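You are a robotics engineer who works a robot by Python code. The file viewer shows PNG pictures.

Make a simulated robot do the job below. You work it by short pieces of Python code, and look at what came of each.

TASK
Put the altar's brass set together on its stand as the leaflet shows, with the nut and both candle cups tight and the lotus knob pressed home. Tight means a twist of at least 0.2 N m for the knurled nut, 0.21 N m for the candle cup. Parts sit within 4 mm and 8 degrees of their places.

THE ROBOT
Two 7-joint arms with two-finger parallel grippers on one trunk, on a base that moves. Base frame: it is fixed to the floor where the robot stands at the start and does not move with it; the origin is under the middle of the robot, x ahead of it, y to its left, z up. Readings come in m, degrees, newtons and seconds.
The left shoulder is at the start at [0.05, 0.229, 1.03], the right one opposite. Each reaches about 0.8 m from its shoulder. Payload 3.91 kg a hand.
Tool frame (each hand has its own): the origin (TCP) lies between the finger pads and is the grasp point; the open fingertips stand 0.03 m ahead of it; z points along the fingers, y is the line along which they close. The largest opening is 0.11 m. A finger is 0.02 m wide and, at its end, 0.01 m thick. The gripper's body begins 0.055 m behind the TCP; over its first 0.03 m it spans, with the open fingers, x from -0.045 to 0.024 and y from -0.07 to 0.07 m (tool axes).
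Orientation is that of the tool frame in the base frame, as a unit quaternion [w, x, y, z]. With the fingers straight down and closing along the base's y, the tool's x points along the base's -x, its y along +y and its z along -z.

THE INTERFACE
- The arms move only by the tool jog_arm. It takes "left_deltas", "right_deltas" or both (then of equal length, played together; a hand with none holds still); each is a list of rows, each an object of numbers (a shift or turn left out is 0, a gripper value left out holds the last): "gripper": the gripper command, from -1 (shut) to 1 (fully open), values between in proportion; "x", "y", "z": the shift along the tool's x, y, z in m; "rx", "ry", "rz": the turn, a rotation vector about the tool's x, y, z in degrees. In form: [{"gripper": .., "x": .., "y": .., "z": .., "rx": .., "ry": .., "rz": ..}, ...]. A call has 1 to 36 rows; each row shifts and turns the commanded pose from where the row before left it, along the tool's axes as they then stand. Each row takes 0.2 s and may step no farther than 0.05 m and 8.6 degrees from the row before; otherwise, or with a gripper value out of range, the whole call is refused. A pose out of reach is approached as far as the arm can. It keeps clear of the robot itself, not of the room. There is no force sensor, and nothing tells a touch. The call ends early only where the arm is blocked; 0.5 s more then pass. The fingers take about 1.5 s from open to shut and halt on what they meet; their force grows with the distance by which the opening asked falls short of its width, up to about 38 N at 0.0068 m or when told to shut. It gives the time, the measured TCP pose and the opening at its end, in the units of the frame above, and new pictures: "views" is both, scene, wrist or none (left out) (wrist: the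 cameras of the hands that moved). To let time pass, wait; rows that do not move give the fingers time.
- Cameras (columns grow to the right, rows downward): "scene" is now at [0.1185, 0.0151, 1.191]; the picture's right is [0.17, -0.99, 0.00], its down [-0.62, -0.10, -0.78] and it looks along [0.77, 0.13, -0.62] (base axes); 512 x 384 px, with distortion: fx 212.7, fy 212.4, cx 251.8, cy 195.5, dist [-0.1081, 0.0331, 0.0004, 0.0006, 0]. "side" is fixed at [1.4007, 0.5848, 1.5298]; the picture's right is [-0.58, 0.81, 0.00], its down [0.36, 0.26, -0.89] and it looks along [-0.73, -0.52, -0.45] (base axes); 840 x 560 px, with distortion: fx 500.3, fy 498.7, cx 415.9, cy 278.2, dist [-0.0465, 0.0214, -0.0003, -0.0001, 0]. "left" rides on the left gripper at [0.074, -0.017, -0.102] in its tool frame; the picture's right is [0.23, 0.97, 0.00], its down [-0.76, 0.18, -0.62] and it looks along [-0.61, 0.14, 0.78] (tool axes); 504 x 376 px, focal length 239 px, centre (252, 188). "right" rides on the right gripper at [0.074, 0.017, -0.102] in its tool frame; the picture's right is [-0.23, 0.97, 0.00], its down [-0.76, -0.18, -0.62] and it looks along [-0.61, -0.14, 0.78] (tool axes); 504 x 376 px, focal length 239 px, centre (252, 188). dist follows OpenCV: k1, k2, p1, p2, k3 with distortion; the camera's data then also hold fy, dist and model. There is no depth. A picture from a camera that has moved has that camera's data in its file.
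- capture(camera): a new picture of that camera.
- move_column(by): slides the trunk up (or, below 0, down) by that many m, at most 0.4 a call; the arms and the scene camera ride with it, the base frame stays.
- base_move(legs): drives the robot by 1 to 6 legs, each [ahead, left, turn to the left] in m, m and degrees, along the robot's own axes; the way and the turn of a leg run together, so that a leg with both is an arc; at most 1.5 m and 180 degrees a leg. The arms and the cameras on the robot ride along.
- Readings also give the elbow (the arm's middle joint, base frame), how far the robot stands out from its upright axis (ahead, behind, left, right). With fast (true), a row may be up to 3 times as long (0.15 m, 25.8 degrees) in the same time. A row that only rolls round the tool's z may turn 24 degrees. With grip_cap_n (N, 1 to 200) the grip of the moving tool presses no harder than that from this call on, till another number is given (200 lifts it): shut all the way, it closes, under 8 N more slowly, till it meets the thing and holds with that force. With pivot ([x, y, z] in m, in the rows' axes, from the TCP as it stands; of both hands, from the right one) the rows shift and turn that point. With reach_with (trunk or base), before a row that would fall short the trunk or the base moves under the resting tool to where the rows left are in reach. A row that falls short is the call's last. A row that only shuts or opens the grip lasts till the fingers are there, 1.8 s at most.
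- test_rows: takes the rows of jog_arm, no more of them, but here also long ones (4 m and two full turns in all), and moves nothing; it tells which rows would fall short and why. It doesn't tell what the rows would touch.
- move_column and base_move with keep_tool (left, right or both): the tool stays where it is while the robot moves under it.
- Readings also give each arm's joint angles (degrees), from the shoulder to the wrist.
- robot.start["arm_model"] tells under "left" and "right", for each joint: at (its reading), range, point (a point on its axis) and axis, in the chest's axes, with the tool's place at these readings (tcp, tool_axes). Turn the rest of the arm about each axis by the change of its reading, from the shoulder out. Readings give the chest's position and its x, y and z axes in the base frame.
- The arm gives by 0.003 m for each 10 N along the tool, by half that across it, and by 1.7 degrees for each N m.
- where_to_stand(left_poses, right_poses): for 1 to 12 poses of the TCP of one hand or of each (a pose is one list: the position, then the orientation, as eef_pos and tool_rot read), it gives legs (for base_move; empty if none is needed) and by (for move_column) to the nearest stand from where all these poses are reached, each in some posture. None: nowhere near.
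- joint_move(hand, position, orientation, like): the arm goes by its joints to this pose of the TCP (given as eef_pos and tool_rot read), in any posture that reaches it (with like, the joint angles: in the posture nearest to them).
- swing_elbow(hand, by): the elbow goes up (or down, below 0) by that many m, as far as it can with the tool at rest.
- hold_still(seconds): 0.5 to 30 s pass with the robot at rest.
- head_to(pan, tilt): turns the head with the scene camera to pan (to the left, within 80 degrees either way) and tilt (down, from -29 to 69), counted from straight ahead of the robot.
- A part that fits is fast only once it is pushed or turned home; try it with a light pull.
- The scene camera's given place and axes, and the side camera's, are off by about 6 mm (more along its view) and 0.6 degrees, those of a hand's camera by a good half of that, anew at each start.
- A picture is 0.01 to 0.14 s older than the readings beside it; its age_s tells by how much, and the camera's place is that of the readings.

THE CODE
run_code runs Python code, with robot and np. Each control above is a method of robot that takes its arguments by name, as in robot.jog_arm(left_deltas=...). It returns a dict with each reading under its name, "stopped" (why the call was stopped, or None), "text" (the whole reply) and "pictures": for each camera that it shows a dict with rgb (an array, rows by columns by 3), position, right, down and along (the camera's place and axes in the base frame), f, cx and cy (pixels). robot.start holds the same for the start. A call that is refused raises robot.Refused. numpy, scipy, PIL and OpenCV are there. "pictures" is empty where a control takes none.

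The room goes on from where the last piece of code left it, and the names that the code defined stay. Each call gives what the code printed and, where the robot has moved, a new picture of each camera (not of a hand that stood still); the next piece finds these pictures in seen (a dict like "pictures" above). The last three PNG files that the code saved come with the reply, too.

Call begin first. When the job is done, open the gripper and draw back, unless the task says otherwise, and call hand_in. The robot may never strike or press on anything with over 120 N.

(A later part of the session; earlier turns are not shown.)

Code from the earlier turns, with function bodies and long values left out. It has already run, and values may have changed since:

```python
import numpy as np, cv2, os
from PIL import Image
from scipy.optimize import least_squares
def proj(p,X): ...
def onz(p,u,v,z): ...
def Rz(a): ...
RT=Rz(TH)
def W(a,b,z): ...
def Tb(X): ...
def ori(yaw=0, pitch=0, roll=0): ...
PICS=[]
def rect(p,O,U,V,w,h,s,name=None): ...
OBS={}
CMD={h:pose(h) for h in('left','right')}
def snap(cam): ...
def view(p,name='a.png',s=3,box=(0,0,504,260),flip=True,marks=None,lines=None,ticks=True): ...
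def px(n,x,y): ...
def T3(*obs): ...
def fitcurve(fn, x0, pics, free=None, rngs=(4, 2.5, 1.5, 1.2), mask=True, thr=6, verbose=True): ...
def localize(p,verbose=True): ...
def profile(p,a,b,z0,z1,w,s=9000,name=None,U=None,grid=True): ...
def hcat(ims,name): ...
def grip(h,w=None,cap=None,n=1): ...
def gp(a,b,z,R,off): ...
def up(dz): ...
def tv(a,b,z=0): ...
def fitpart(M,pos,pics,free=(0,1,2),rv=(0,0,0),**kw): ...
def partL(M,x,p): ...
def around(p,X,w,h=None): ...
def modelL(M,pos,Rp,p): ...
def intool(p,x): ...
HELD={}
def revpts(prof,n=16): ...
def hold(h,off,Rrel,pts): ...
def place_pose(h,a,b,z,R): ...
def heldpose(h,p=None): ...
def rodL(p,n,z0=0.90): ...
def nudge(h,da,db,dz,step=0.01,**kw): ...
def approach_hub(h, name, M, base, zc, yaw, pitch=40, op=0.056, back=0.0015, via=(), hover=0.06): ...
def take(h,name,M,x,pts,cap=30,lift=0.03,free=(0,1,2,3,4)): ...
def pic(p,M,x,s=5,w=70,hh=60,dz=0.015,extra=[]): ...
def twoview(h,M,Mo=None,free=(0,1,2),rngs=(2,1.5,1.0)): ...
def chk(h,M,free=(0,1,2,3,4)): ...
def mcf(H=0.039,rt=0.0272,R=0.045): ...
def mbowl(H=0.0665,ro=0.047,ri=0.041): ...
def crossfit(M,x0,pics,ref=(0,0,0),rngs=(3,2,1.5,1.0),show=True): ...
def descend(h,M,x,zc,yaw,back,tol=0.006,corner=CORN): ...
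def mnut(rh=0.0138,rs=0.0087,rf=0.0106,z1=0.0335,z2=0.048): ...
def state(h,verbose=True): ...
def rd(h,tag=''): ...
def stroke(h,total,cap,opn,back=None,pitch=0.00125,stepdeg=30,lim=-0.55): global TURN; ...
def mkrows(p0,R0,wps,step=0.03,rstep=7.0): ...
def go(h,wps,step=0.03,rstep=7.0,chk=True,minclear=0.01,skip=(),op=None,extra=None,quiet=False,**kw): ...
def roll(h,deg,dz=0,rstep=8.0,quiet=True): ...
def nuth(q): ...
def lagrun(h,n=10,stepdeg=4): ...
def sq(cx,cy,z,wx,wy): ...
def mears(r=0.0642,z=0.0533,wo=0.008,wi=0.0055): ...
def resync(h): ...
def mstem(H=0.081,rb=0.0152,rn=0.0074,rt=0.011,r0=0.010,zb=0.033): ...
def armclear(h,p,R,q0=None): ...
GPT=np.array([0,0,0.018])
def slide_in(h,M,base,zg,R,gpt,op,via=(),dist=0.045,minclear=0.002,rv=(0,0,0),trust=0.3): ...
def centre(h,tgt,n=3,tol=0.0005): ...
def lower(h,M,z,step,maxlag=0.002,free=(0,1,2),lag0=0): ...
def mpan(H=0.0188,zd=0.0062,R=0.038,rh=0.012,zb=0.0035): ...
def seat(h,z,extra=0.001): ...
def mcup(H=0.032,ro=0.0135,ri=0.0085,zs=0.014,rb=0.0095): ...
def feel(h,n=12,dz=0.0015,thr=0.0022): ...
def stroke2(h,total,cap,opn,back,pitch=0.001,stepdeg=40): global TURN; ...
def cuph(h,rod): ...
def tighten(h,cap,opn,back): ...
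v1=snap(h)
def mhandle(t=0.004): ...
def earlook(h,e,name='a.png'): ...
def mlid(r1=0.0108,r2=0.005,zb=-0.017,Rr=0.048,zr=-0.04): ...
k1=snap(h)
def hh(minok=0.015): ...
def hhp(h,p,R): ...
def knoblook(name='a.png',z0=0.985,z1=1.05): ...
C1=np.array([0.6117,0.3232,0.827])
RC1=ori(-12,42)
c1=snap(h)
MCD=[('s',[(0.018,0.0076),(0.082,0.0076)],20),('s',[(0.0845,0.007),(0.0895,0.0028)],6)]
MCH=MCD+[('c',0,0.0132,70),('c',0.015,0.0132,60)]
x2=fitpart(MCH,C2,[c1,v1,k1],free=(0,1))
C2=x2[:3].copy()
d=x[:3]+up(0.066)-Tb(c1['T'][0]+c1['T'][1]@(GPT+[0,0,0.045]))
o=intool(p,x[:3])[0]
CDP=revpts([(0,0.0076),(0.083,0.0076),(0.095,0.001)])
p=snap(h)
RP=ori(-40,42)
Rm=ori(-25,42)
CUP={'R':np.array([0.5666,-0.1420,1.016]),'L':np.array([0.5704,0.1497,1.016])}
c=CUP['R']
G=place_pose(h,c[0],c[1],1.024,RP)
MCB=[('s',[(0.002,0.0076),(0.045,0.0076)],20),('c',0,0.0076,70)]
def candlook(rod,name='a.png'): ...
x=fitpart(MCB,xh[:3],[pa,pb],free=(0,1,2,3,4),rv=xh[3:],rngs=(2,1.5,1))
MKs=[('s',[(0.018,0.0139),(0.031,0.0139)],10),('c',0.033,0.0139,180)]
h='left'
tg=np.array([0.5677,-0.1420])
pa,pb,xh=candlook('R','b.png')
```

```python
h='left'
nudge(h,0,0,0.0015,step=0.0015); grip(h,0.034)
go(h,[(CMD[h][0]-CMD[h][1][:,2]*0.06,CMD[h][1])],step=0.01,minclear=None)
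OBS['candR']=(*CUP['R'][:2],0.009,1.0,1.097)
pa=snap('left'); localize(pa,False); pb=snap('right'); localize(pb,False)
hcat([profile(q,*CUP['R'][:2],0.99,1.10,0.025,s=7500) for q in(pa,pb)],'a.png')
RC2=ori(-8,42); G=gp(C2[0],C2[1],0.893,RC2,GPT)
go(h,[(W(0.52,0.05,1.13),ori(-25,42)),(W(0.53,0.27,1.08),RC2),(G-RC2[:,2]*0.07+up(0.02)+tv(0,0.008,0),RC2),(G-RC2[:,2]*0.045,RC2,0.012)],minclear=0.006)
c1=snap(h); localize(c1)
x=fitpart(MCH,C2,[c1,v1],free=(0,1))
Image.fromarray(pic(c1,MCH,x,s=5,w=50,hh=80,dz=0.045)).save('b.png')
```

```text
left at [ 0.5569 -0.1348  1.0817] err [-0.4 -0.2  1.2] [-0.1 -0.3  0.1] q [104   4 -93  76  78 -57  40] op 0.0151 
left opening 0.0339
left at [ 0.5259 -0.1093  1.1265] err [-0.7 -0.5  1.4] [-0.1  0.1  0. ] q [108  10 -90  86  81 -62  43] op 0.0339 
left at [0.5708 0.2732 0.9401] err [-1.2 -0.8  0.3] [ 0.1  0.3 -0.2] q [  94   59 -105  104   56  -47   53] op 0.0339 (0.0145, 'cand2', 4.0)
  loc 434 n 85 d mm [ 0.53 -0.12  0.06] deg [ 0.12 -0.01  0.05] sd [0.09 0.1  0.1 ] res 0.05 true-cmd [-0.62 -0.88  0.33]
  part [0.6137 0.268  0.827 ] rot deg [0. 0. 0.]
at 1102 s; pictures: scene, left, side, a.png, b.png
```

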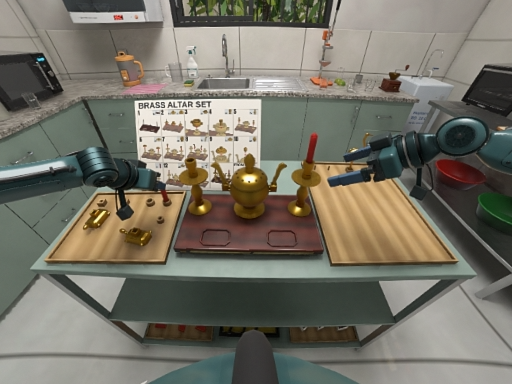

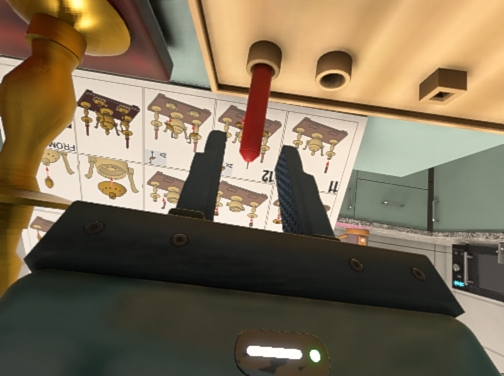

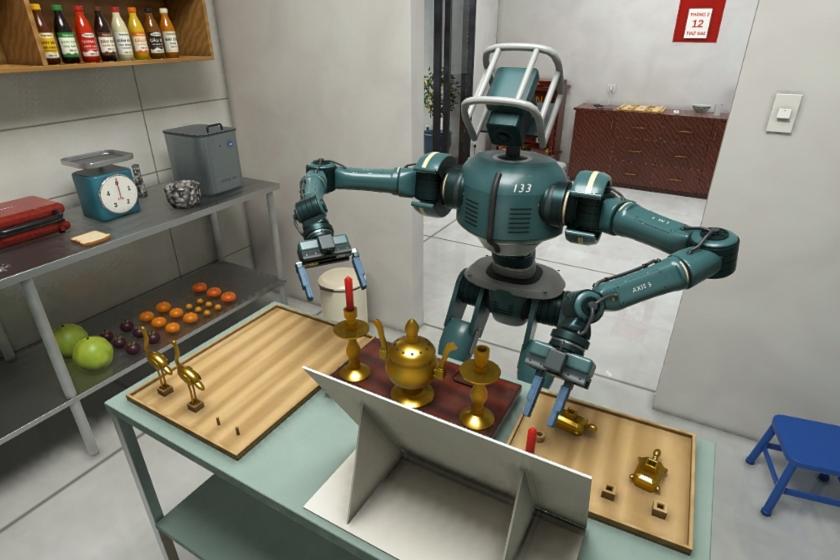

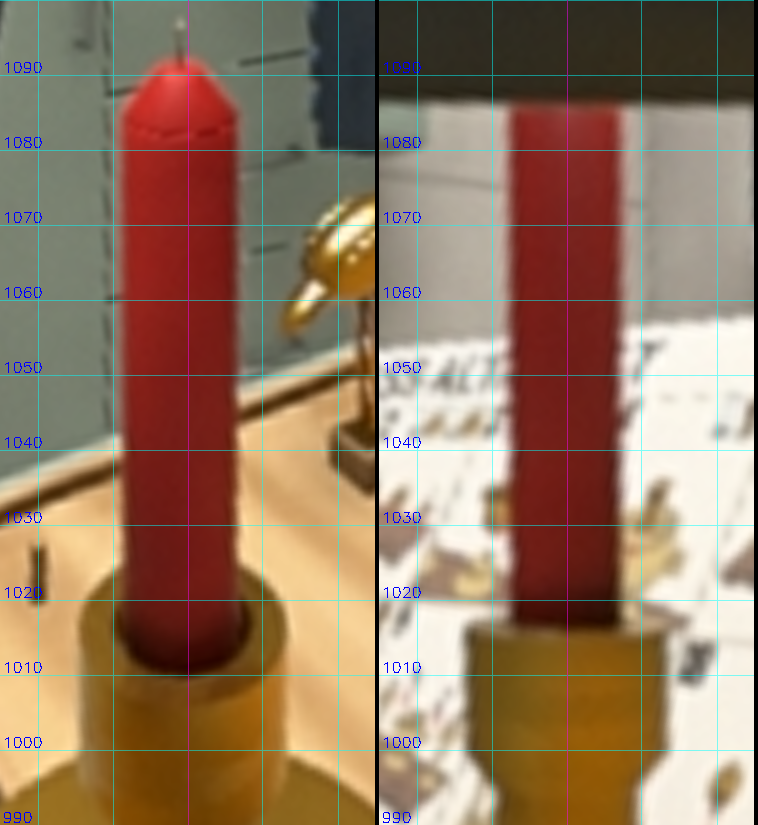

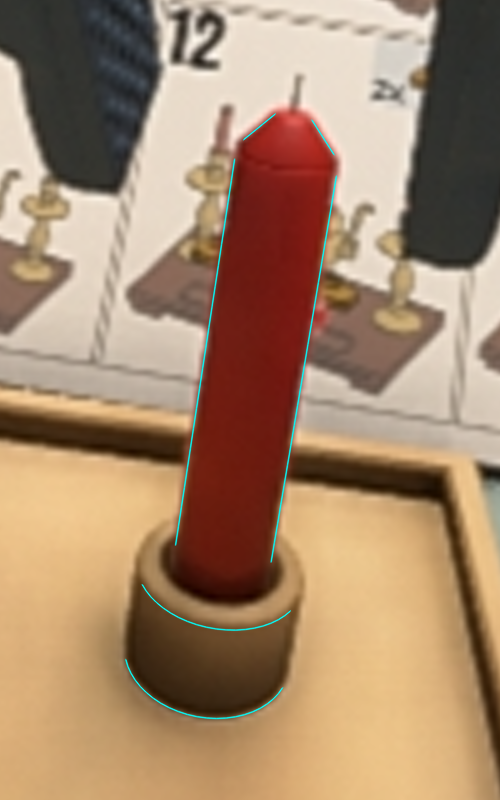

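```python
h='left'
d=x[:3]+up(0.066)-Tb(c1['T'][0]+c1['T'][1]@(GPT+[0,0,0.045])); print(d)
nudge(h,*d,quiet=True); go(h,[(CMD[h][0]+RC2[:,2]*0.045,RC2)],step=0.006,minclear=0.003)
p=snap(h); localize(p); o=intool(p,x[:3]+up(0.0007))[0]; print('in tool',o)
grip(h,None,cap=14)
for k in('cand2','cand2_w'): OBS.pop(k)
OBS['cholder2']=(C2[0],C2[1],0.0135,0.8,0.843)
nudge(h,0,0,0.008,step=0.002); nudge(h,0,0,0.016,step=0.006)
o[1]=0; hold(h,o,RC2.T@RT,CDP)
Gv=W(0.475,0.055,1.04); Rv=ori(38,52); print(armclear('right',Gv,Rv))
go('right',[(W(0.46,-0.20,1.05),ori(40,52)),(W(0.44,-0.06,1.05),ori(30,52)),(Gv,Rv)],minclear=0.01)
RP=ori(-50,42); c=CUP['L']
G=place_pose(h,c[0],c[1],1.024,RP); print(hhp(h,G,RP),hhp(h,G-up(0.03),RP),hhp(h,G-up(0.03)-RP[:,2]*0.06,RP),armclear(h,G,RP))
go(h,[(place_pose(h,0.61,0.285,0.88,RC2),RC2),(place_pose(h,0.60,0.285,1.04,RC2),RC2),(place_pose(h,0.585,0.22,1.045,RP),RP),(place_pose(h,c[0],c[1],1.04,RP),RP),(G,RP,0.01)],extra=HELD[h]['ex'],minclear=0.005)
pa,pb,xh=candlook('L')
```

```text
[ 0.0009  0.0009 -0.0002]
left at [0.6032 0.2724 0.9066] err [0.6 1.8 0.4] [ 0.1  0.3 -0.2] q [  89   54 -105   95   55  -42   52] op 0.0339 (0.0086, 'cand2', 0.4)
  loc 435 n 67 d mm [-0.89 -0.87  0.03] deg [ 0.11 -0.02 -0.01] sd [0.08 0.06 0.08] res 0.06 true-cmd [-0.28  0.89  0.41]
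in tool [ 0.0438 -0.0019  0.0667]
left opening 0.0152
left at [0.6025 0.2714 0.9139] err [-0.2  0.8 -0.3] [-0.3  0.2 -0.1] q [  89   54 -104   95   55  -43   52] op 0.0152 
left at [0.602  0.2738 0.9304] err [-0.7  3.2  0.2] [-0.1  0.1  0.1] q [  91   55 -103   96   58  -45   50] op 0.0152 
(array([ 98,  24, -95, 115,  49, -58,  68]), np.float64(0.0), [(np.float64(0.238), 'candR'), (np.float64(0.162), 'candR')])
right at [0.474  0.0556 1.039 ] err [-1.1  0.6 -1. ] [-0.1  0.1  0.1] q [101  23 -97 115  50 -57  70] op 0.1096 (0.0187, 'knobC', 2.93)
0.08 0.073 0.096 (array([ 99,  49, -84,  94, 100, -61,  -5]), np.float64(0.0), [(np.float64(0.294), 'table'), (np.float64(0.204), 'cupL')])
left at [0.5637 0.1606 1.1024] err [ 1.1  1.6 -0.5] [-0.2  0.  -0.1] q [104  50 -90  94 104 -58  -6] op 0.0152 (0.007, 'cupL', 5.0)
  held [0.5709 0.1501 1.0239] [ -0.19   0.01 -42.05] lag [ 0.6  0.7 -0.1] 157 150
at 1116 s; pictures: scene, right, left, side, a.png
```

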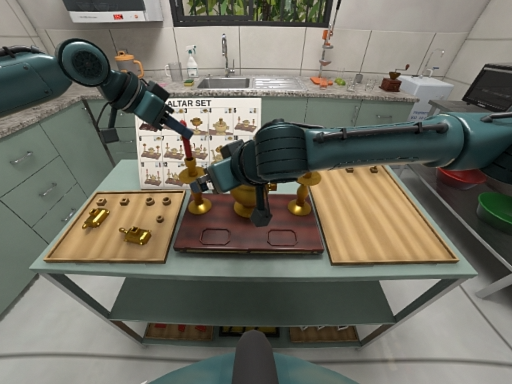

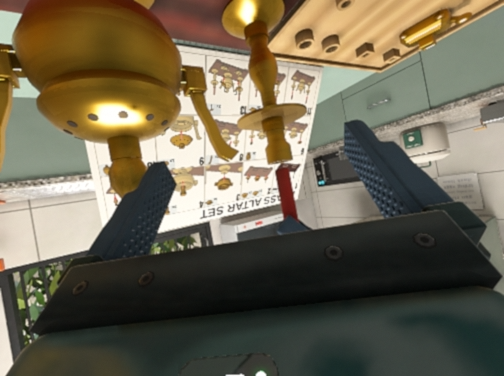

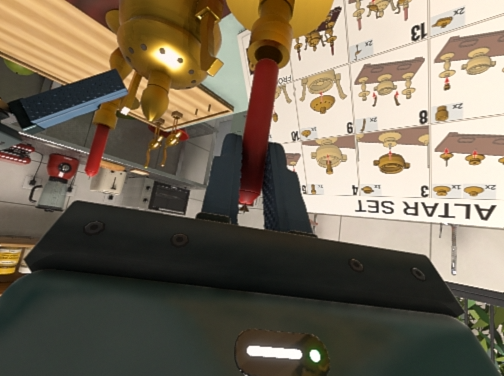

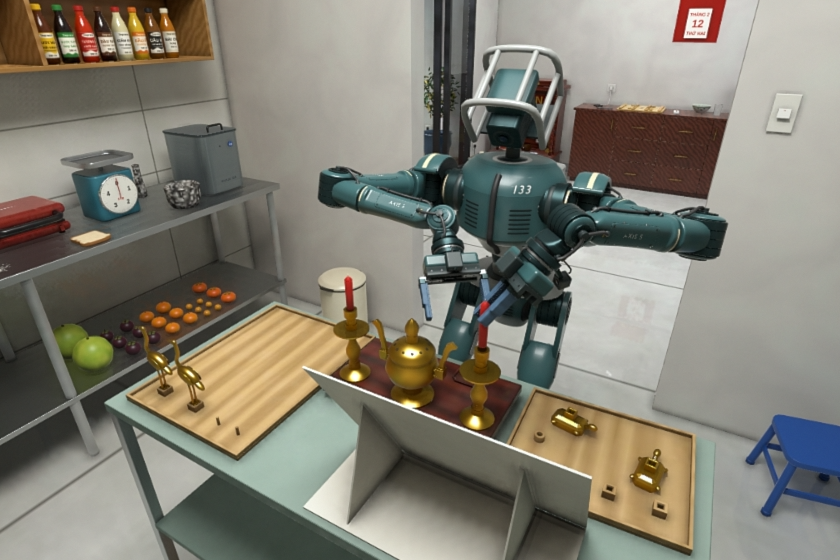

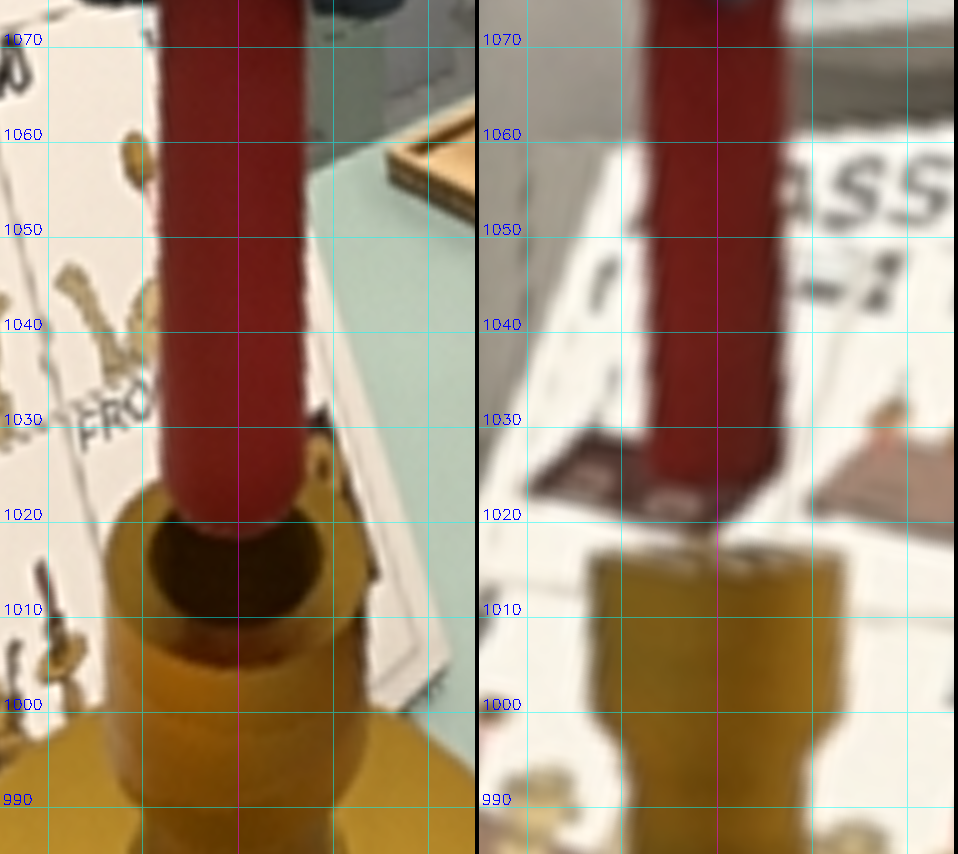

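```python
h='left'
tg=np.array([0.5707,0.1497])
nudge(h,-0.0002,-0.0004,-0.005,step=0.003); centre(h,tg)
feel(h,n=18,dz=0.0015,thr=0.0024)
pa,pb,xh=candlook('L','b.png')
```

```text
left at [0.5635 0.1597 1.0976] err [ 1.1  1.1 -0.3] [-0.2  0.  -0.1] q [103  50 -90  94 103 -58  -6] op 0.0152 
  held [0.5711 0.1505 1.0185] lag [ 0.9  1.4 -0.6] rot lag [-0.12  0.03 -0.02] loc 156
  held [0.57   0.1495 1.0179] lag [ 0.2  1.3 -1.2] rot lag [-0.14  0.01 -0.04] loc 155
  held [0.571  0.1495 1.019 ] lag [ 0.6  1.1 -0.2] rot lag [-0.13 -0.01 -0.01] loc 157
  feel [(1017.2, -0.3), (1015.7, -0.3), (1014.6, 0.1), (1013.6, 0.6), (1011.3, -0.3), (1009.3, -0.7), (1008.3, -0.2), (1007.2, 0.1), (1006.1, 0.5), (1004.3, 0.2), (1003.9, 1.3), (1001.8, 0.7), (1001.0, 1.4), (1000.9, 2.7)] xy [0.5703 0.1493] rot lag [-0.13 -0.21 -0.  ]
  held [0.5703 0.1493 1.0009] [ -0.17  -0.2  -42.  ] lag [-0.3  0.9  2.6] 155 147
at 1124 s; pictures: scene, left, side, b.png
```

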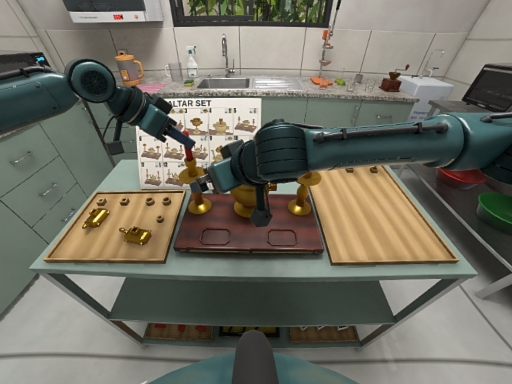

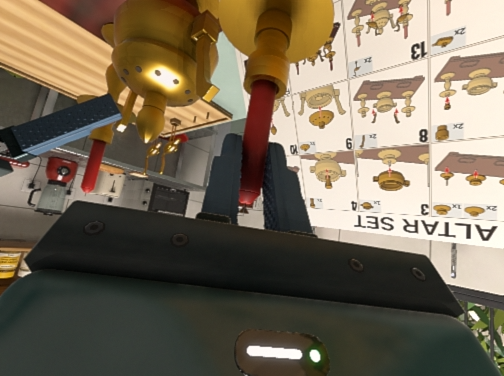

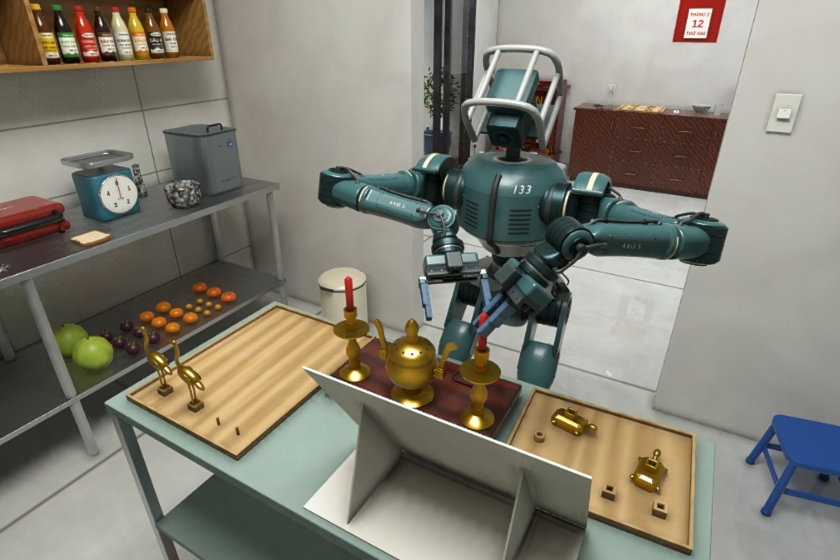

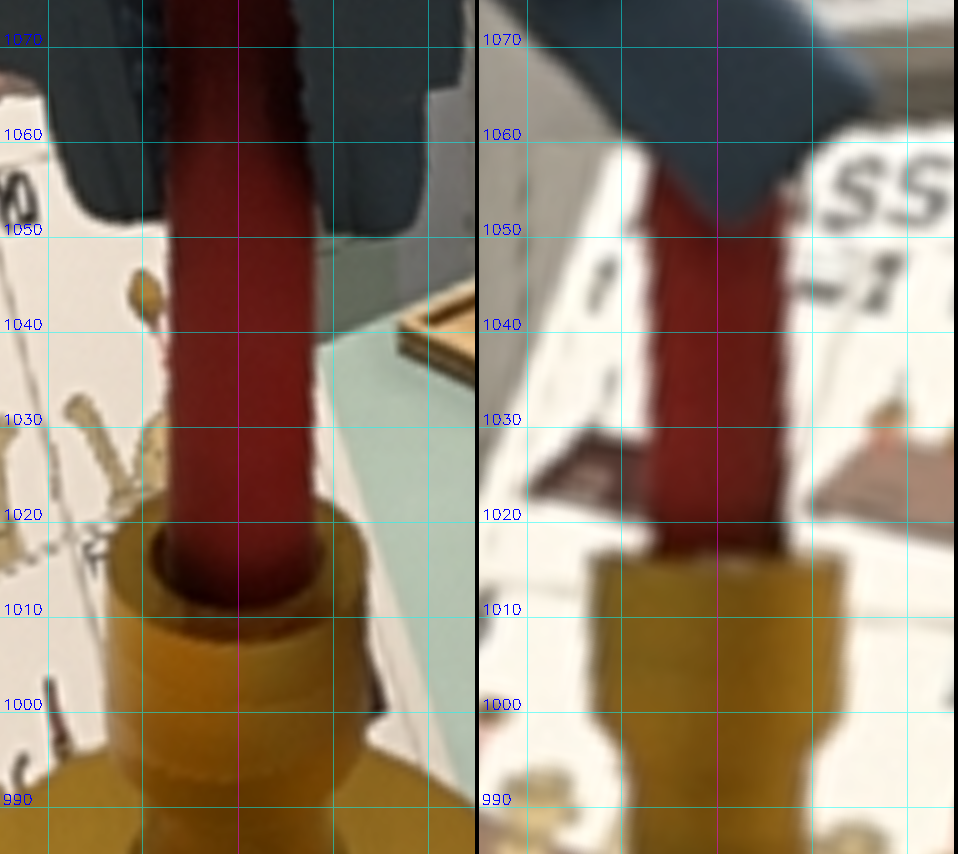

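```python
h='left'
nudge(h,0,0,0.0015,step=0.0015); grip(h,0.034)
go(h,[(CMD[h][0]-CMD[h][1][:,2]*0.06,CMD[h][1])],step=0.01,minclear=None)
OBS['candL']=(*CUP['L'][:2],0.009,1.0,1.097)
pa=snap('left'); localize(pa,False)
grip(h,0.11)
go(h,[(W(0.49,0.30,1.08),ori(-25,35)),(W(0.46,0.31,0.92),ori(0,30))],minclear=0.01)
t1=snap(h); localize(t1)
Rs_=ori(10,12)
go('right',[(W(0.43,0.0,1.02),ori(25,40)),(W(0.44,-0.0,0.95),Rs_)],minclear=0.01)
e1_=snap('right'); localize(e1_)
view(t1,'a.png',s=4,box=around(t1,W(0.471,0.31,0.845),130,80))
def topview(p,a0,a1,b0,b1,z,s=6000,grid=True):
    im=rect(p,np.array([a1,b1,z]),np.array([0,-1.,0]),np.array([-1.,0,0]),b1-b0,a1-a0,s).copy()
    if grid:
        ov=im.copy()
        for a in np.arange(np.ceil(a0*100)/100,a1,0.01):
            y=int(round((a1-a)*s)); cv2.line(ov,(0,y),(im.shape[1],y),(0,255,255),1); cv2.putText(ov,'%d'%round(a*1000),(2,y-3),0,0.4,(255,255,255),1); cv2.putText(im,'%d'%round(a*1000),(2,y-3),0,0.4,(255,255,255),1)
        for b in np.arange(np.ceil(b0*100)/100,b1,0.01):
            x=int(round((b1-b)*s)); cv2.line(ov,(x,0),(x,im.shape[0]),(0,255,255),1); cv2.putText(ov,'%d'%round(b*1000),(x+2,12),0,0.4,(255,255,255),1); cv2.putText(im,'%d'%round(b*1000),(x+2,12),0,0.4,(255,255,255),1)
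        im=cv2.addWeighted(im,0.7,ov,0.3,0)
    return im
Image.fromarray(topview(e1_,0.41,0.51,-0.13,0.14,0.856,s=5200)).save('b.png')
```

```text
left at [0.5621 0.1586 1.08  ] err [-0.5  0.6  1.4] [-0.3 -0.2 -0.1] q [101  50 -90  95 102 -56  -5] op 0.0152 
left opening 0.034
left at [0.5357 0.1901 1.1217] err [-1.1  1.3 -1.5] [-0.1 -0.1  0. ] q [105  56 -88  99 106 -61  -7] op 0.034 
left opening 0.1096
left at [0.4601 0.3102 0.9199] err [ 0.1  0.2 -0.1] [-0.1 -0.3 -0.2] q [  92   74 -103  122   59  -62   57] op 0.1096 (0.025, 'turB', 2.0)
  loc 459 n 24 d mm [ 0.62 -0.59  0.18] deg [ 0.01 -0.01  0.1 ] sd [0.23 0.25 0.24] res 0.04 true-cmd [ 0.76 -0.36  0.1 ]
right at [0.437  0.0004 0.9502] err [-3.   0.4  0.2] [ 0.1  0.1 -0.1] q [ 96  17 -98 102  83 -80  76] op 0.1096 (0.0197, 'knobC', 0.0)
  loc 460 no leaflet 0
at 1134 s; pictures: scene, right, left, side, a.png, b.png
```

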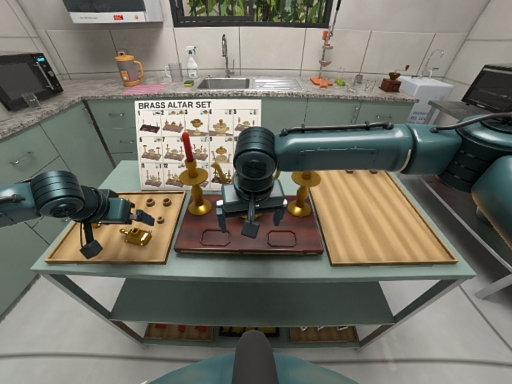

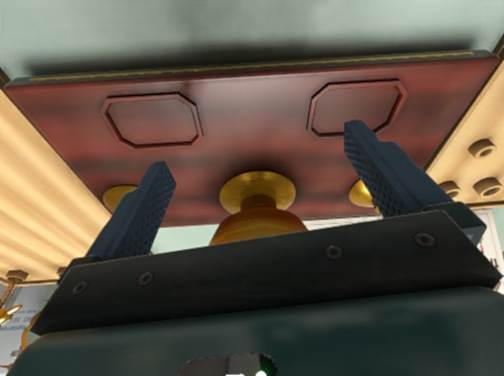

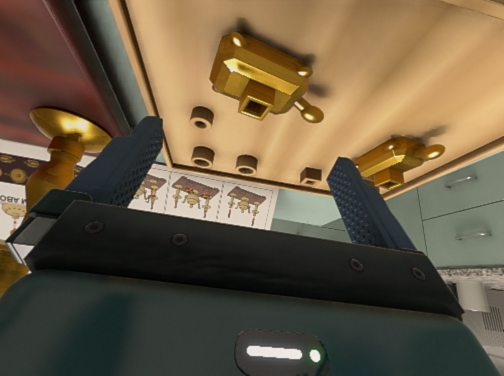

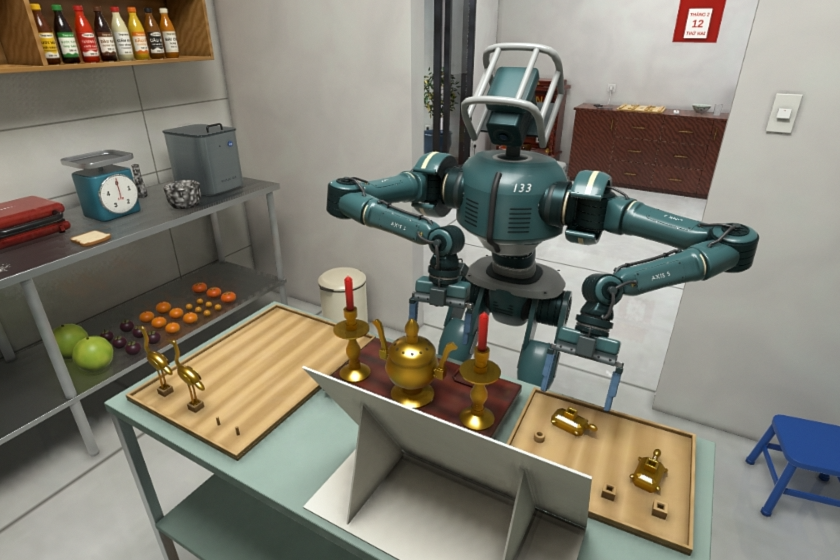

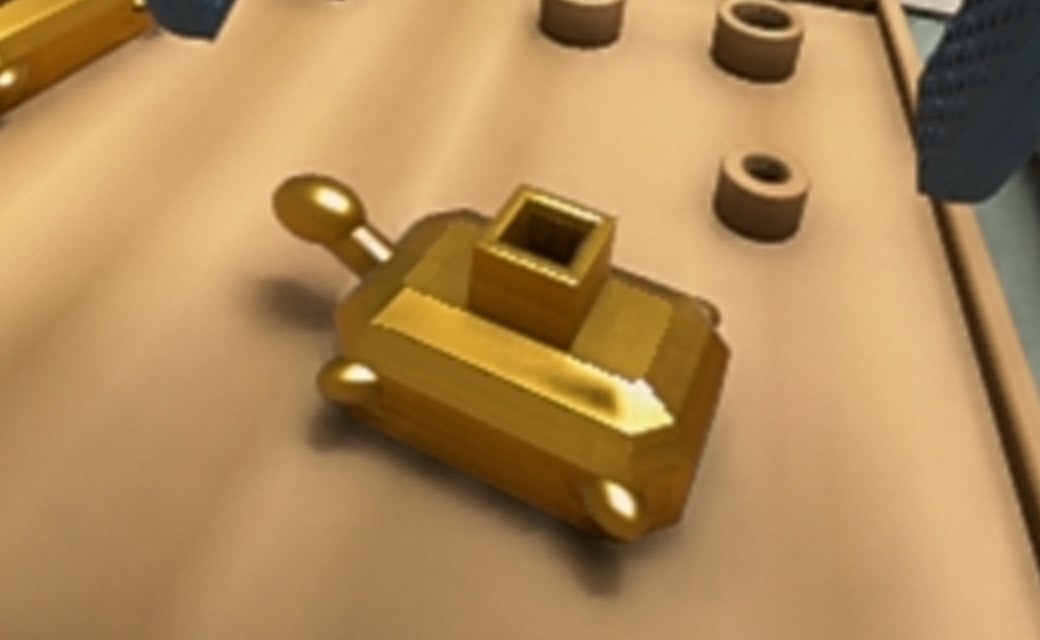

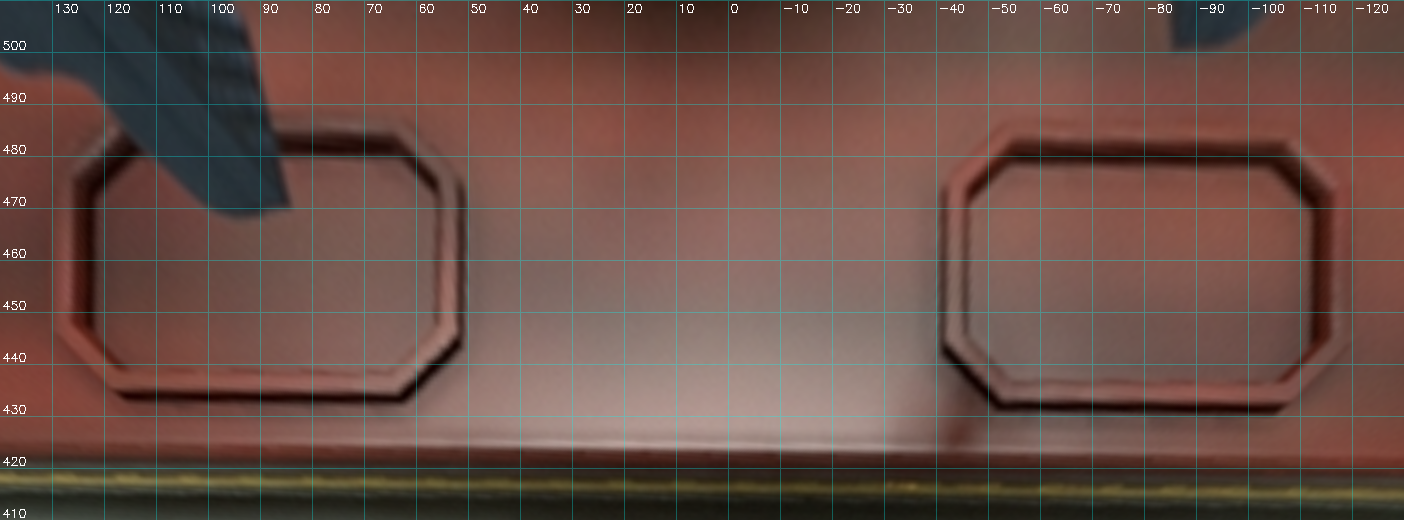

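```python
def octo(L,Wd,c,z):
    P8=[(L,Wd-c),(L-c,Wd),(-L+c,Wd),(-L,Wd-c),(-L,-Wd+c),(-L+c,-Wd),(L-c,-Wd),(L,-Wd+c)]
    return [('l',(*P8[i],z),(*P8[(i+1)%8],z),(12 if i%2 else 5)) for i in range(8)]
cand=[]
for p in PICS[285:]:
    if p['cam'] in('left','right') and p.get('loc'):
        U=proj(p,np.array([W(0.4585,-0.08,0.856),W(0.4605,0.09,0.856)]))
        vis=[(20<u<484 and 20<v<170) for u,v in U]
        if any(vis): cand.append((p['id'],vis,np.round(Tb(p['position']),2).tolist()))
seenp=set(); out=[]
for c_ in cand:
    key=tuple(np.round(np.array(c_[2])/0.03).astype(int))
    if key not in seenp: seenp.add(key); out.append(c_)
for c_ in out: print(c_)
ids=[c_[0] for c_ in out][:8]
ims=[topview(PICS[i],0.425,0.495,-0.125,0.135,0.8575,s=2600,grid=True) for i in ids]
while len(ims)%2: ims.append(ims[-1]*0)
Image.fromarray(np.vstack([np.hstack(ims[i:i+2]) for i in range(0,len(ims),2)])).save('b.png')
go('left',[(W(0.47,0.305,0.92),ori(75,10))],minclear=0.01)
t2=snap('left'); localize(t2)
view(t2,'c.png',s=4,box=around(t2,W(0.471,0.31,0.845),110,90))
```

```text
(286, [np.True_, np.False_], [0.55, 0.02, 1.15])
(288, [np.True_, np.False_], [0.55, 0.02, 1.12])
(313, [np.True_, np.False_], [0.55, 0.18, 1.13])
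(315, [np.True_, np.False_], [0.55, 0.18, 1.11])
(330, [np.True_, np.False_], [0.55, 0.19, 1.09])
(344, [np.False_, np.True_], [0.51, -0.05, 1.15])
(350, [np.False_, np.True_], [0.51, -0.05, 1.12])
(368, [np.True_, np.False_], [0.55, 0.08, 1.16])
(370, [np.True_, np.False_], [0.55, 0.08, 1.15])
left at [0.469  0.3063 0.9197] err [-1.   1.4 -0.2] [ 0.1 -0.1 -0.1] q [ 89  56 -96 102  80 -89 122] op 0.1096 (0.0212, 'turB', 0.47)
  loc 461 no leaflet 0
at 1137 s; pictures: scene, left, side, b.png, c.png
```

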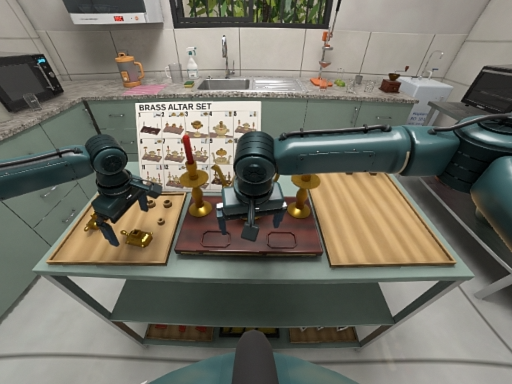

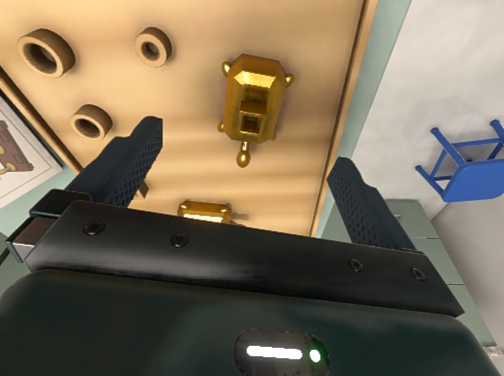

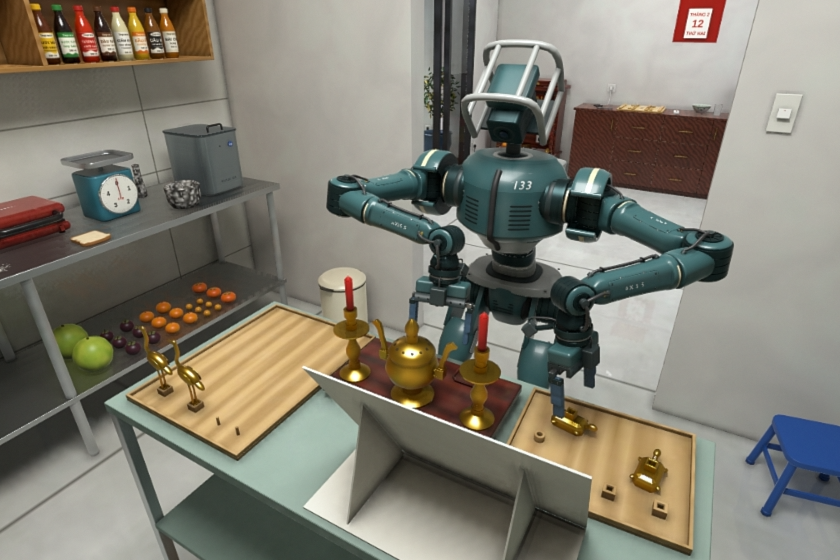

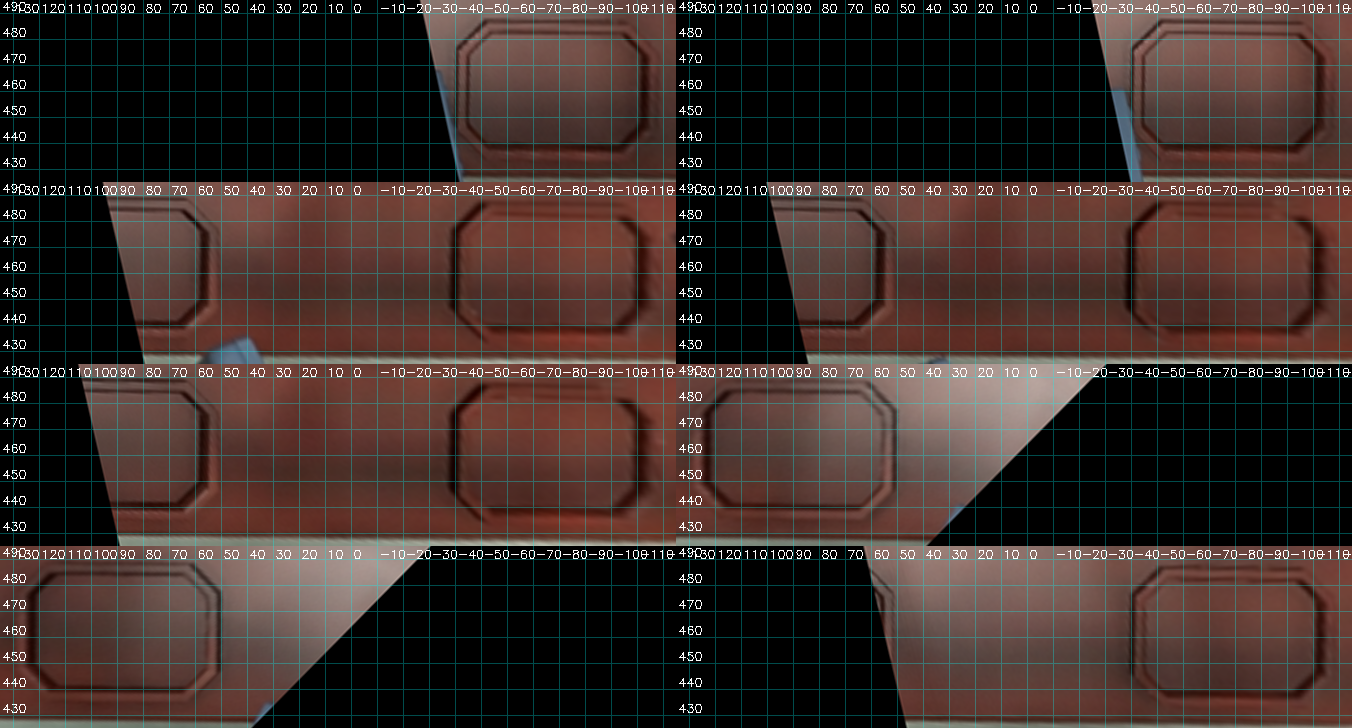

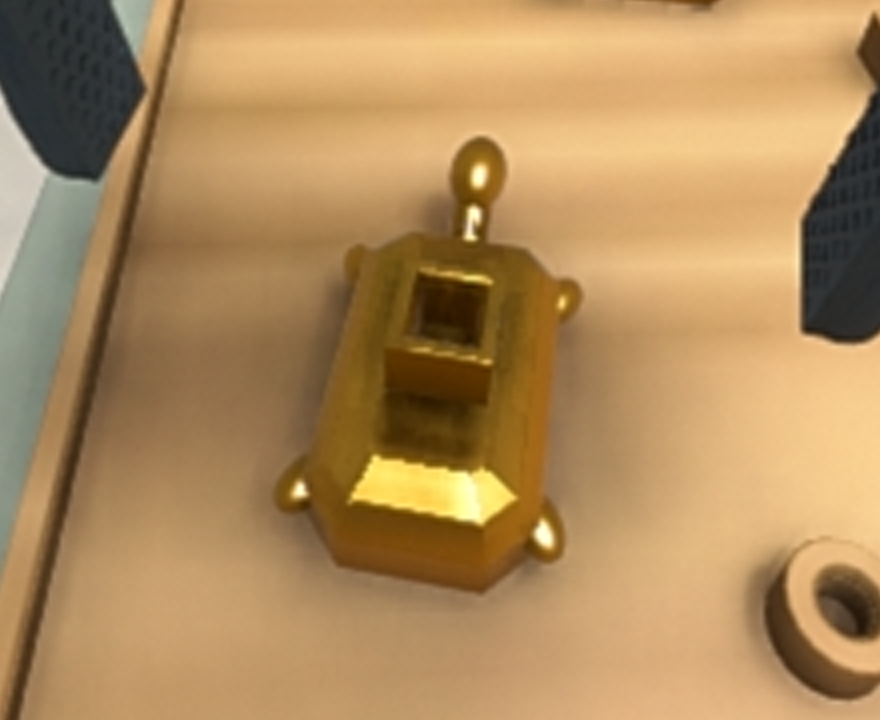

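```python
def seatL(x,p):
    a0,b0,yaw,sp,Li,Wi,ci,Lo,Wo,co,ht=x; out=[]
    R=Rz(90+np.degrees(yaw*20))
    for s in(1,-1):
        out+=modelL(octo(Li,Wi,ci,ht)+octo(Lo,Wo,co,ht),np.array([a0,b0,0.8537])+R@[s*sp,0,0],R,p)
    return out
x0=[0.4600,0.0053,np.radians(-0.69)/20,0.085,0.035,0.0235,0.0095,0.038,0.0265,0.011,0.004]
ps_=[e1_]+[PICS[i] for i in(286,288,344,350,370)]
xs_=fitcurve(seatL,x0,ps_,rngs=(1.5,1.2,1.0),thr=3); print(np.degrees(xs_[2]*20))
a=view(e1_,None,s=5,box=around(e1_,W(0.4585,-0.08,0.856),65,40),lines=seatL(xs_,e1_)); b=view(PICS[350],None,s=7,box=around(PICS[350],W(0.4605,0.09,0.856),45,45),lines=seatL(xs_,PICS[350]))
hcat([a,b],'b.png')
for n_,A_,B_ in [('s front +x -side',(472,247),(417,270)),('s rear, -side',(578,281),(386,347)),('s rear +side',(618,215),(492,361)),('s front +side',(524,185),(495,281)),('head',(318,209),(479,172))]:
    print(n_,T3(px('a',*A_),px('c',*B_)))
for q_ in [(335,563),(482,592),(535,548)]: print(q_,Tb(onz(*px('c',*q_),0.827)))
for q_ in [(680,522),(622,540),(352,405)]: print(q_,Tb(onz(*px('a',*q_),0.827)))
```

```text
fit [ 0.4605  0.0054 -0.0007  0.0855  0.0355  0.0235  0.0094  0.0385  0.0262  0.0113  0.0017] n 836 med px 0.23
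-0.7974489684538035
s front +x -side (array([0.4669, 0.3185, 0.861 ]), np.float64(0.0))
s rear, -side (array([0.4613, 0.3001, 0.8645]), np.float64(0.3))
s rear +side (array([0.4788, 0.2967, 0.865 ]), np.float64(0.9))
s front +side (array([0.4807, 0.3134, 0.8647]), np.float64(0.0))
head (array([0.481 , 0.3522, 0.8493]), np.float64(0.8))
(335, 563) [0.4525 0.2804 0.827 ]
(482, 592) [0.4785 0.2752 0.827 ]
(535, 548) [0.4885 0.2823 0.827 ]
(680, 522) [0.4553 0.2773 0.827 ]
(622, 540) [0.4497 0.286  0.827 ]
(352, 405) [0.4603 0.3354 0.827 ]
at 1137 s; pictures: b.png
```

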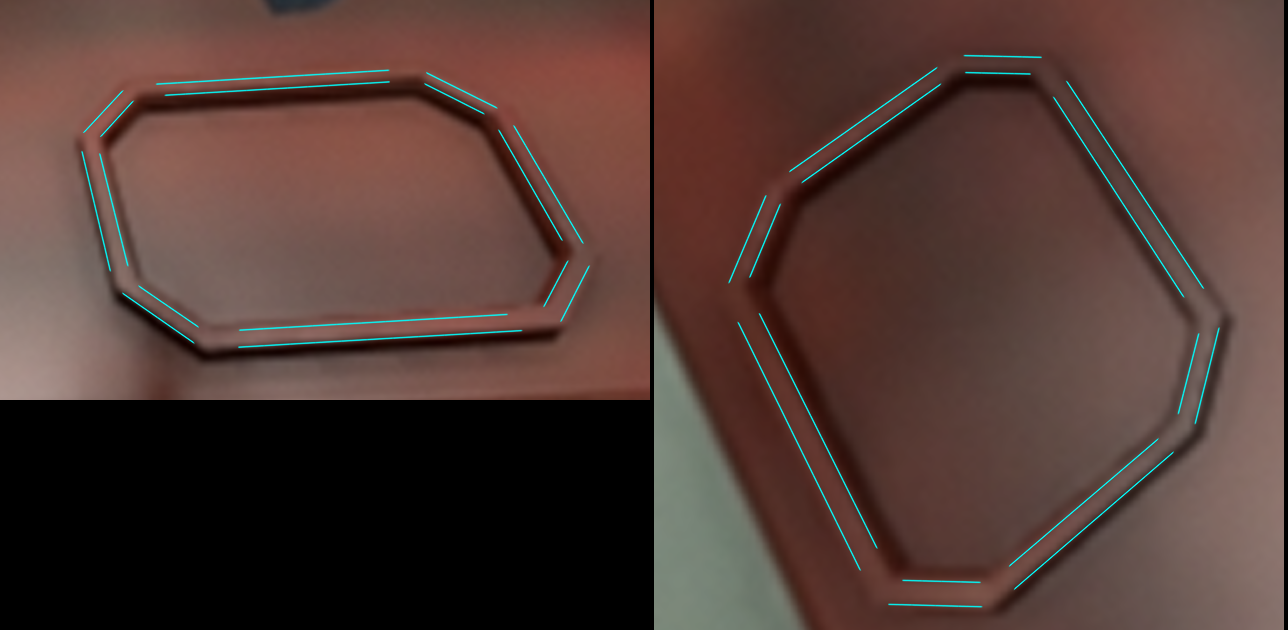

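```python
SEAT={'L':np.array([0.4605,0.0054,0.8537])+Rz(89.3)@[0.0855,0,0],'R':np.array([0.4605,0.0054,0.8537])-Rz(89.3)@[0.0855,0,0]}; print(SEAT)
def facing(M,pos,Rp,p):
    c=Rp.T@(Tb(p['position'])-pos); out=[]
    for e in M:
        A,B=np.array(e[1]),np.array(e[2]); d=B-A; n=np.array([d[1],-d[0],0]); m=(A+B)/2
        if n@np.array([m[0],m[1],0])<0: n=-n
        if n@(c-m)>0.15*np.linalg.norm(n)*np.linalg.norm((c-m)[:2]): out.append(e)
    return out
def mtur(w=0.0087,wi=0.006,H=0.0377,L=0.032,Wd=0.021,c=0.008): return sq(0,0,H,w,w)+sq(0,0,H,wi,wi),octo(L,Wd,c,0)
def turL(x,p,dims,pos0=None,yaw0=None):
    top,base=mtur(*dims); R=Rz(np.degrees(x[3]*20)); pos=np.array(x[:3])
    return modelL(top+facing(base,pos if pos0 is None else pos0,R if yaw0 is None else Rz(yaw0),p),pos,R,p)
pos0=np.array([0.4706,0.3065,0.827])
xt=fitcurve(lambda x,p:turL(x[:4],p,x[4:],pos0,78),[*pos0,np.radians(78)/20,0.0087,0.006,0.0377,0.032,0.021,0.008],[t1,t2],free=[0,1,3,4,5,6,7,8,9],rngs=(3,2,1.5,1.0))
print('yaw',np.degrees(xt[3]*20)); TD=xt[4:].copy()
hcat([view(q,None,s=4,box=around(q,W(0.471,0.31,0.845),75,65),lines=turL(xt[:4],q,TD)) for q in(t1,t2)],'a.png')
```

```text
{'L': array([0.4615, 0.0909, 0.8537]), 'R': array([ 0.4595, -0.0801,  0.8537])}
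Traceback (most recent call last):
  File "code146", line 15, in <module>
    xt=fitcurve(lambda x,p:turL(x[:4],p,x[4:],pos0,78),[*pos0,np.radians(78)/20,0.0087,0.006,0.0377,0.032,0.021,0.008],[t1,t2],free=[0,1,3,4,5,6,7,8,9],rngs=(3,2,1.5,1.0))
  File "code16", line 42, in fitcurve
    s=least_squares(f,x[free],loss='cauchy',f_scale=max(0.25,rng/5),x_scale=0.001); x[free]=s.x
  File "code16", line 40, in f
    if ok.any(): out.append(((proj(p,cache[id(p)][j][ok])-E)*N).sum(1))
                                     ~~~~~~~~~~~~~~~^^^^
IndexError: boolean index did not match indexed array along axis 0; size of axis is 12 but size of corresponding boolean axis is 5
at 1137 s; pictures: none, as the robot has not moved
```

```python
def turL(x,p,dims,pos0=None,yaw0=None):
    top,base=mtur(*dims); R=Rz(np.degrees(x[3]*20)); pos=np.array(x[:3]); b0=mtur()[1]
    vis=facing(b0,pos if pos0 is None else np.array(pos0),R if yaw0 is None else Rz(yaw0),p)
    return modelL(top+[base[i] for i,e in enumerate(b0) if e in vis],pos,R,p)
xt=fitcurve(lambda x,p:turL(x[:4],p,x[4:],pos0,78),[*pos0,np.radians(78)/20,0.0087,0.006,0.0377,0.032,0.021,0.008],[t1,t2],free=[0,1,3,4,5,6,7,8,9],rngs=(3,2,1.5,1.0))
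print('yaw',np.degrees(xt[3]*20)); TD=xt[4:].copy()
hcat([view(q,None,s=4,box=around(q,W(0.471,0.31,0.845),75,65),lines=turL(xt[:4],q,TD)) for q in(t1,t2)],'a.png')
```

```text
fit [ 0.4718  0.3078  0.827   0.0691  0.008   0.0068  0.0353 -0.0406  0.0226 -0.0626] n 126 med px 0.15
yaw 79.15905728073196
at 1137 s; pictures: a.png
```

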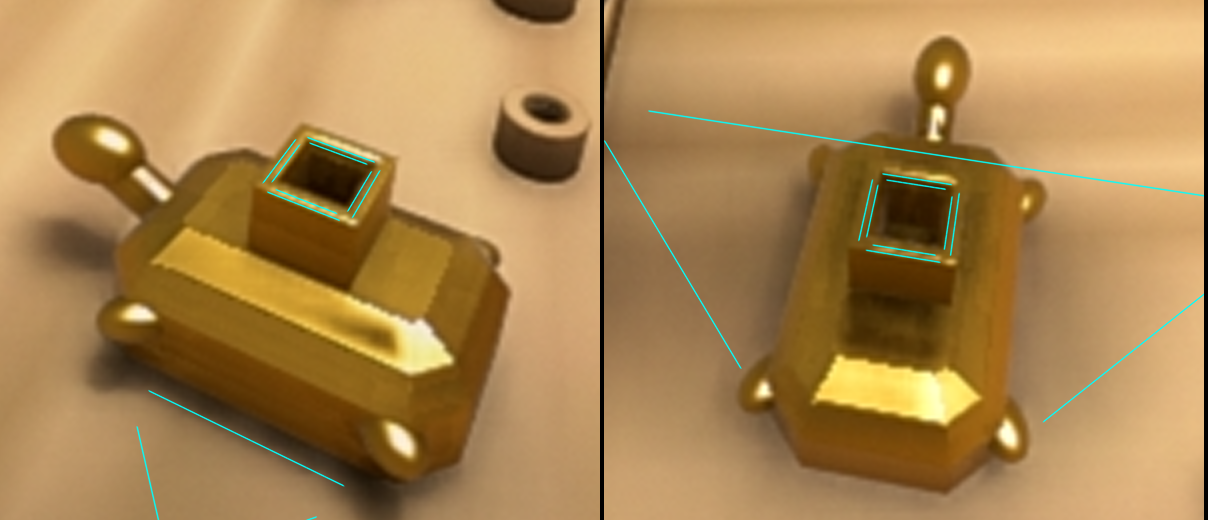

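```python
def mkview(q,key,s,box): view(q,key+'.png',s=s,box=box); os.remove(key+'.png')
mkview(t1,'x',4,around(t1,W(0.471,0.31,0.845),75,65)); mkview(t2,'y',4,around(t2,W(0.471,0.31,0.845),75,65))
def tpt(k,d):
    w,H,L,Wd,c=d
    return {'s++':(w,w,H),'s-+':(-w,w,H),'s--':(-w,-w,H),'s+-':(w,-w,H),'b1':(-L+c,Wd,0),'b2':(-L,Wd-c,0),'b3':(-L,-Wd+c,0),'b4':(-L+c,-Wd,0),'b5':(L-c,Wd,0),'b6':(L,Wd-c,0),'b7':(L,-Wd+c,0),'b8':(L-c,-Wd,0)}[k]
ob=[('s++',px('x',252,188)),('s-+',px('x',357,222)),('s--',px('x',398,157)),('s+-',px('x',304,125)),('b1',px('x',402,482)),('b2',px('x',461,463)),
    ('s-+',px('y',849-604,248)),('s--',px('y',956-604,262)),('s+-',px('y',959-604,178)),('s++',px('y',880-604,168)),('b2',px('y',799-604,464)),('b3',px('y',946-604,492)),('b4',px('y',998-604,447))]
def f(x): return np.concatenate([proj(o[0],W(*(np.array([x[0],x[1],0.827])+Rz(np.degrees(x[2]))@tpt(k,x[3:]))))[0]-o[1:] for k,o in ob])
s=least_squares(f,[0.4706,0.3065,np.radians(78),0.0087,0.0377,0.032,0.021,0.008],loss='soft_l1',f_scale=0.5,x_scale=0.001); print(s.x,np.degrees(s.x[2]),np.round(f(s.x),1))
TDm=s.x[3:].copy(); TB=np.array([s.x[0],s.x[1],0.827,0,0,s.x[2]])
MT=sq(0,0,TDm[1],TDm[0],TDm[0])+octo(*TDm[2:],0)
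hcat([pic(q,MT,TB,s=4,w=75,hh=65,dz=0.018) for q in(t1,t2)],'a.png')
print('post bottom',Tb(onz(*px('x',353,287),0.85)),T3(px('x',353,287),px('y',848-604,293)))
```

```text
[0.4714 0.3073 1.4245 0.0087 0.0369 0.0308 0.0196 0.0074] 81.61907042980167 [-1.   0.5 -0.1 -0.   1.9  0.1  1.7 -0.1  1.9 -0.7  2.4  0.2 -0.4 -0.8  0.6 -0.5 -0.5  0.1  3.6  0.4 -3.2 -2.3 -0.6 -0.   1.3 -1.7]
post bottom [0.4624 0.2992 0.85  ] (array([0.461 , 0.2992, 0.8515]), np.float64(0.2))
at 1137 s; pictures: a.png
```

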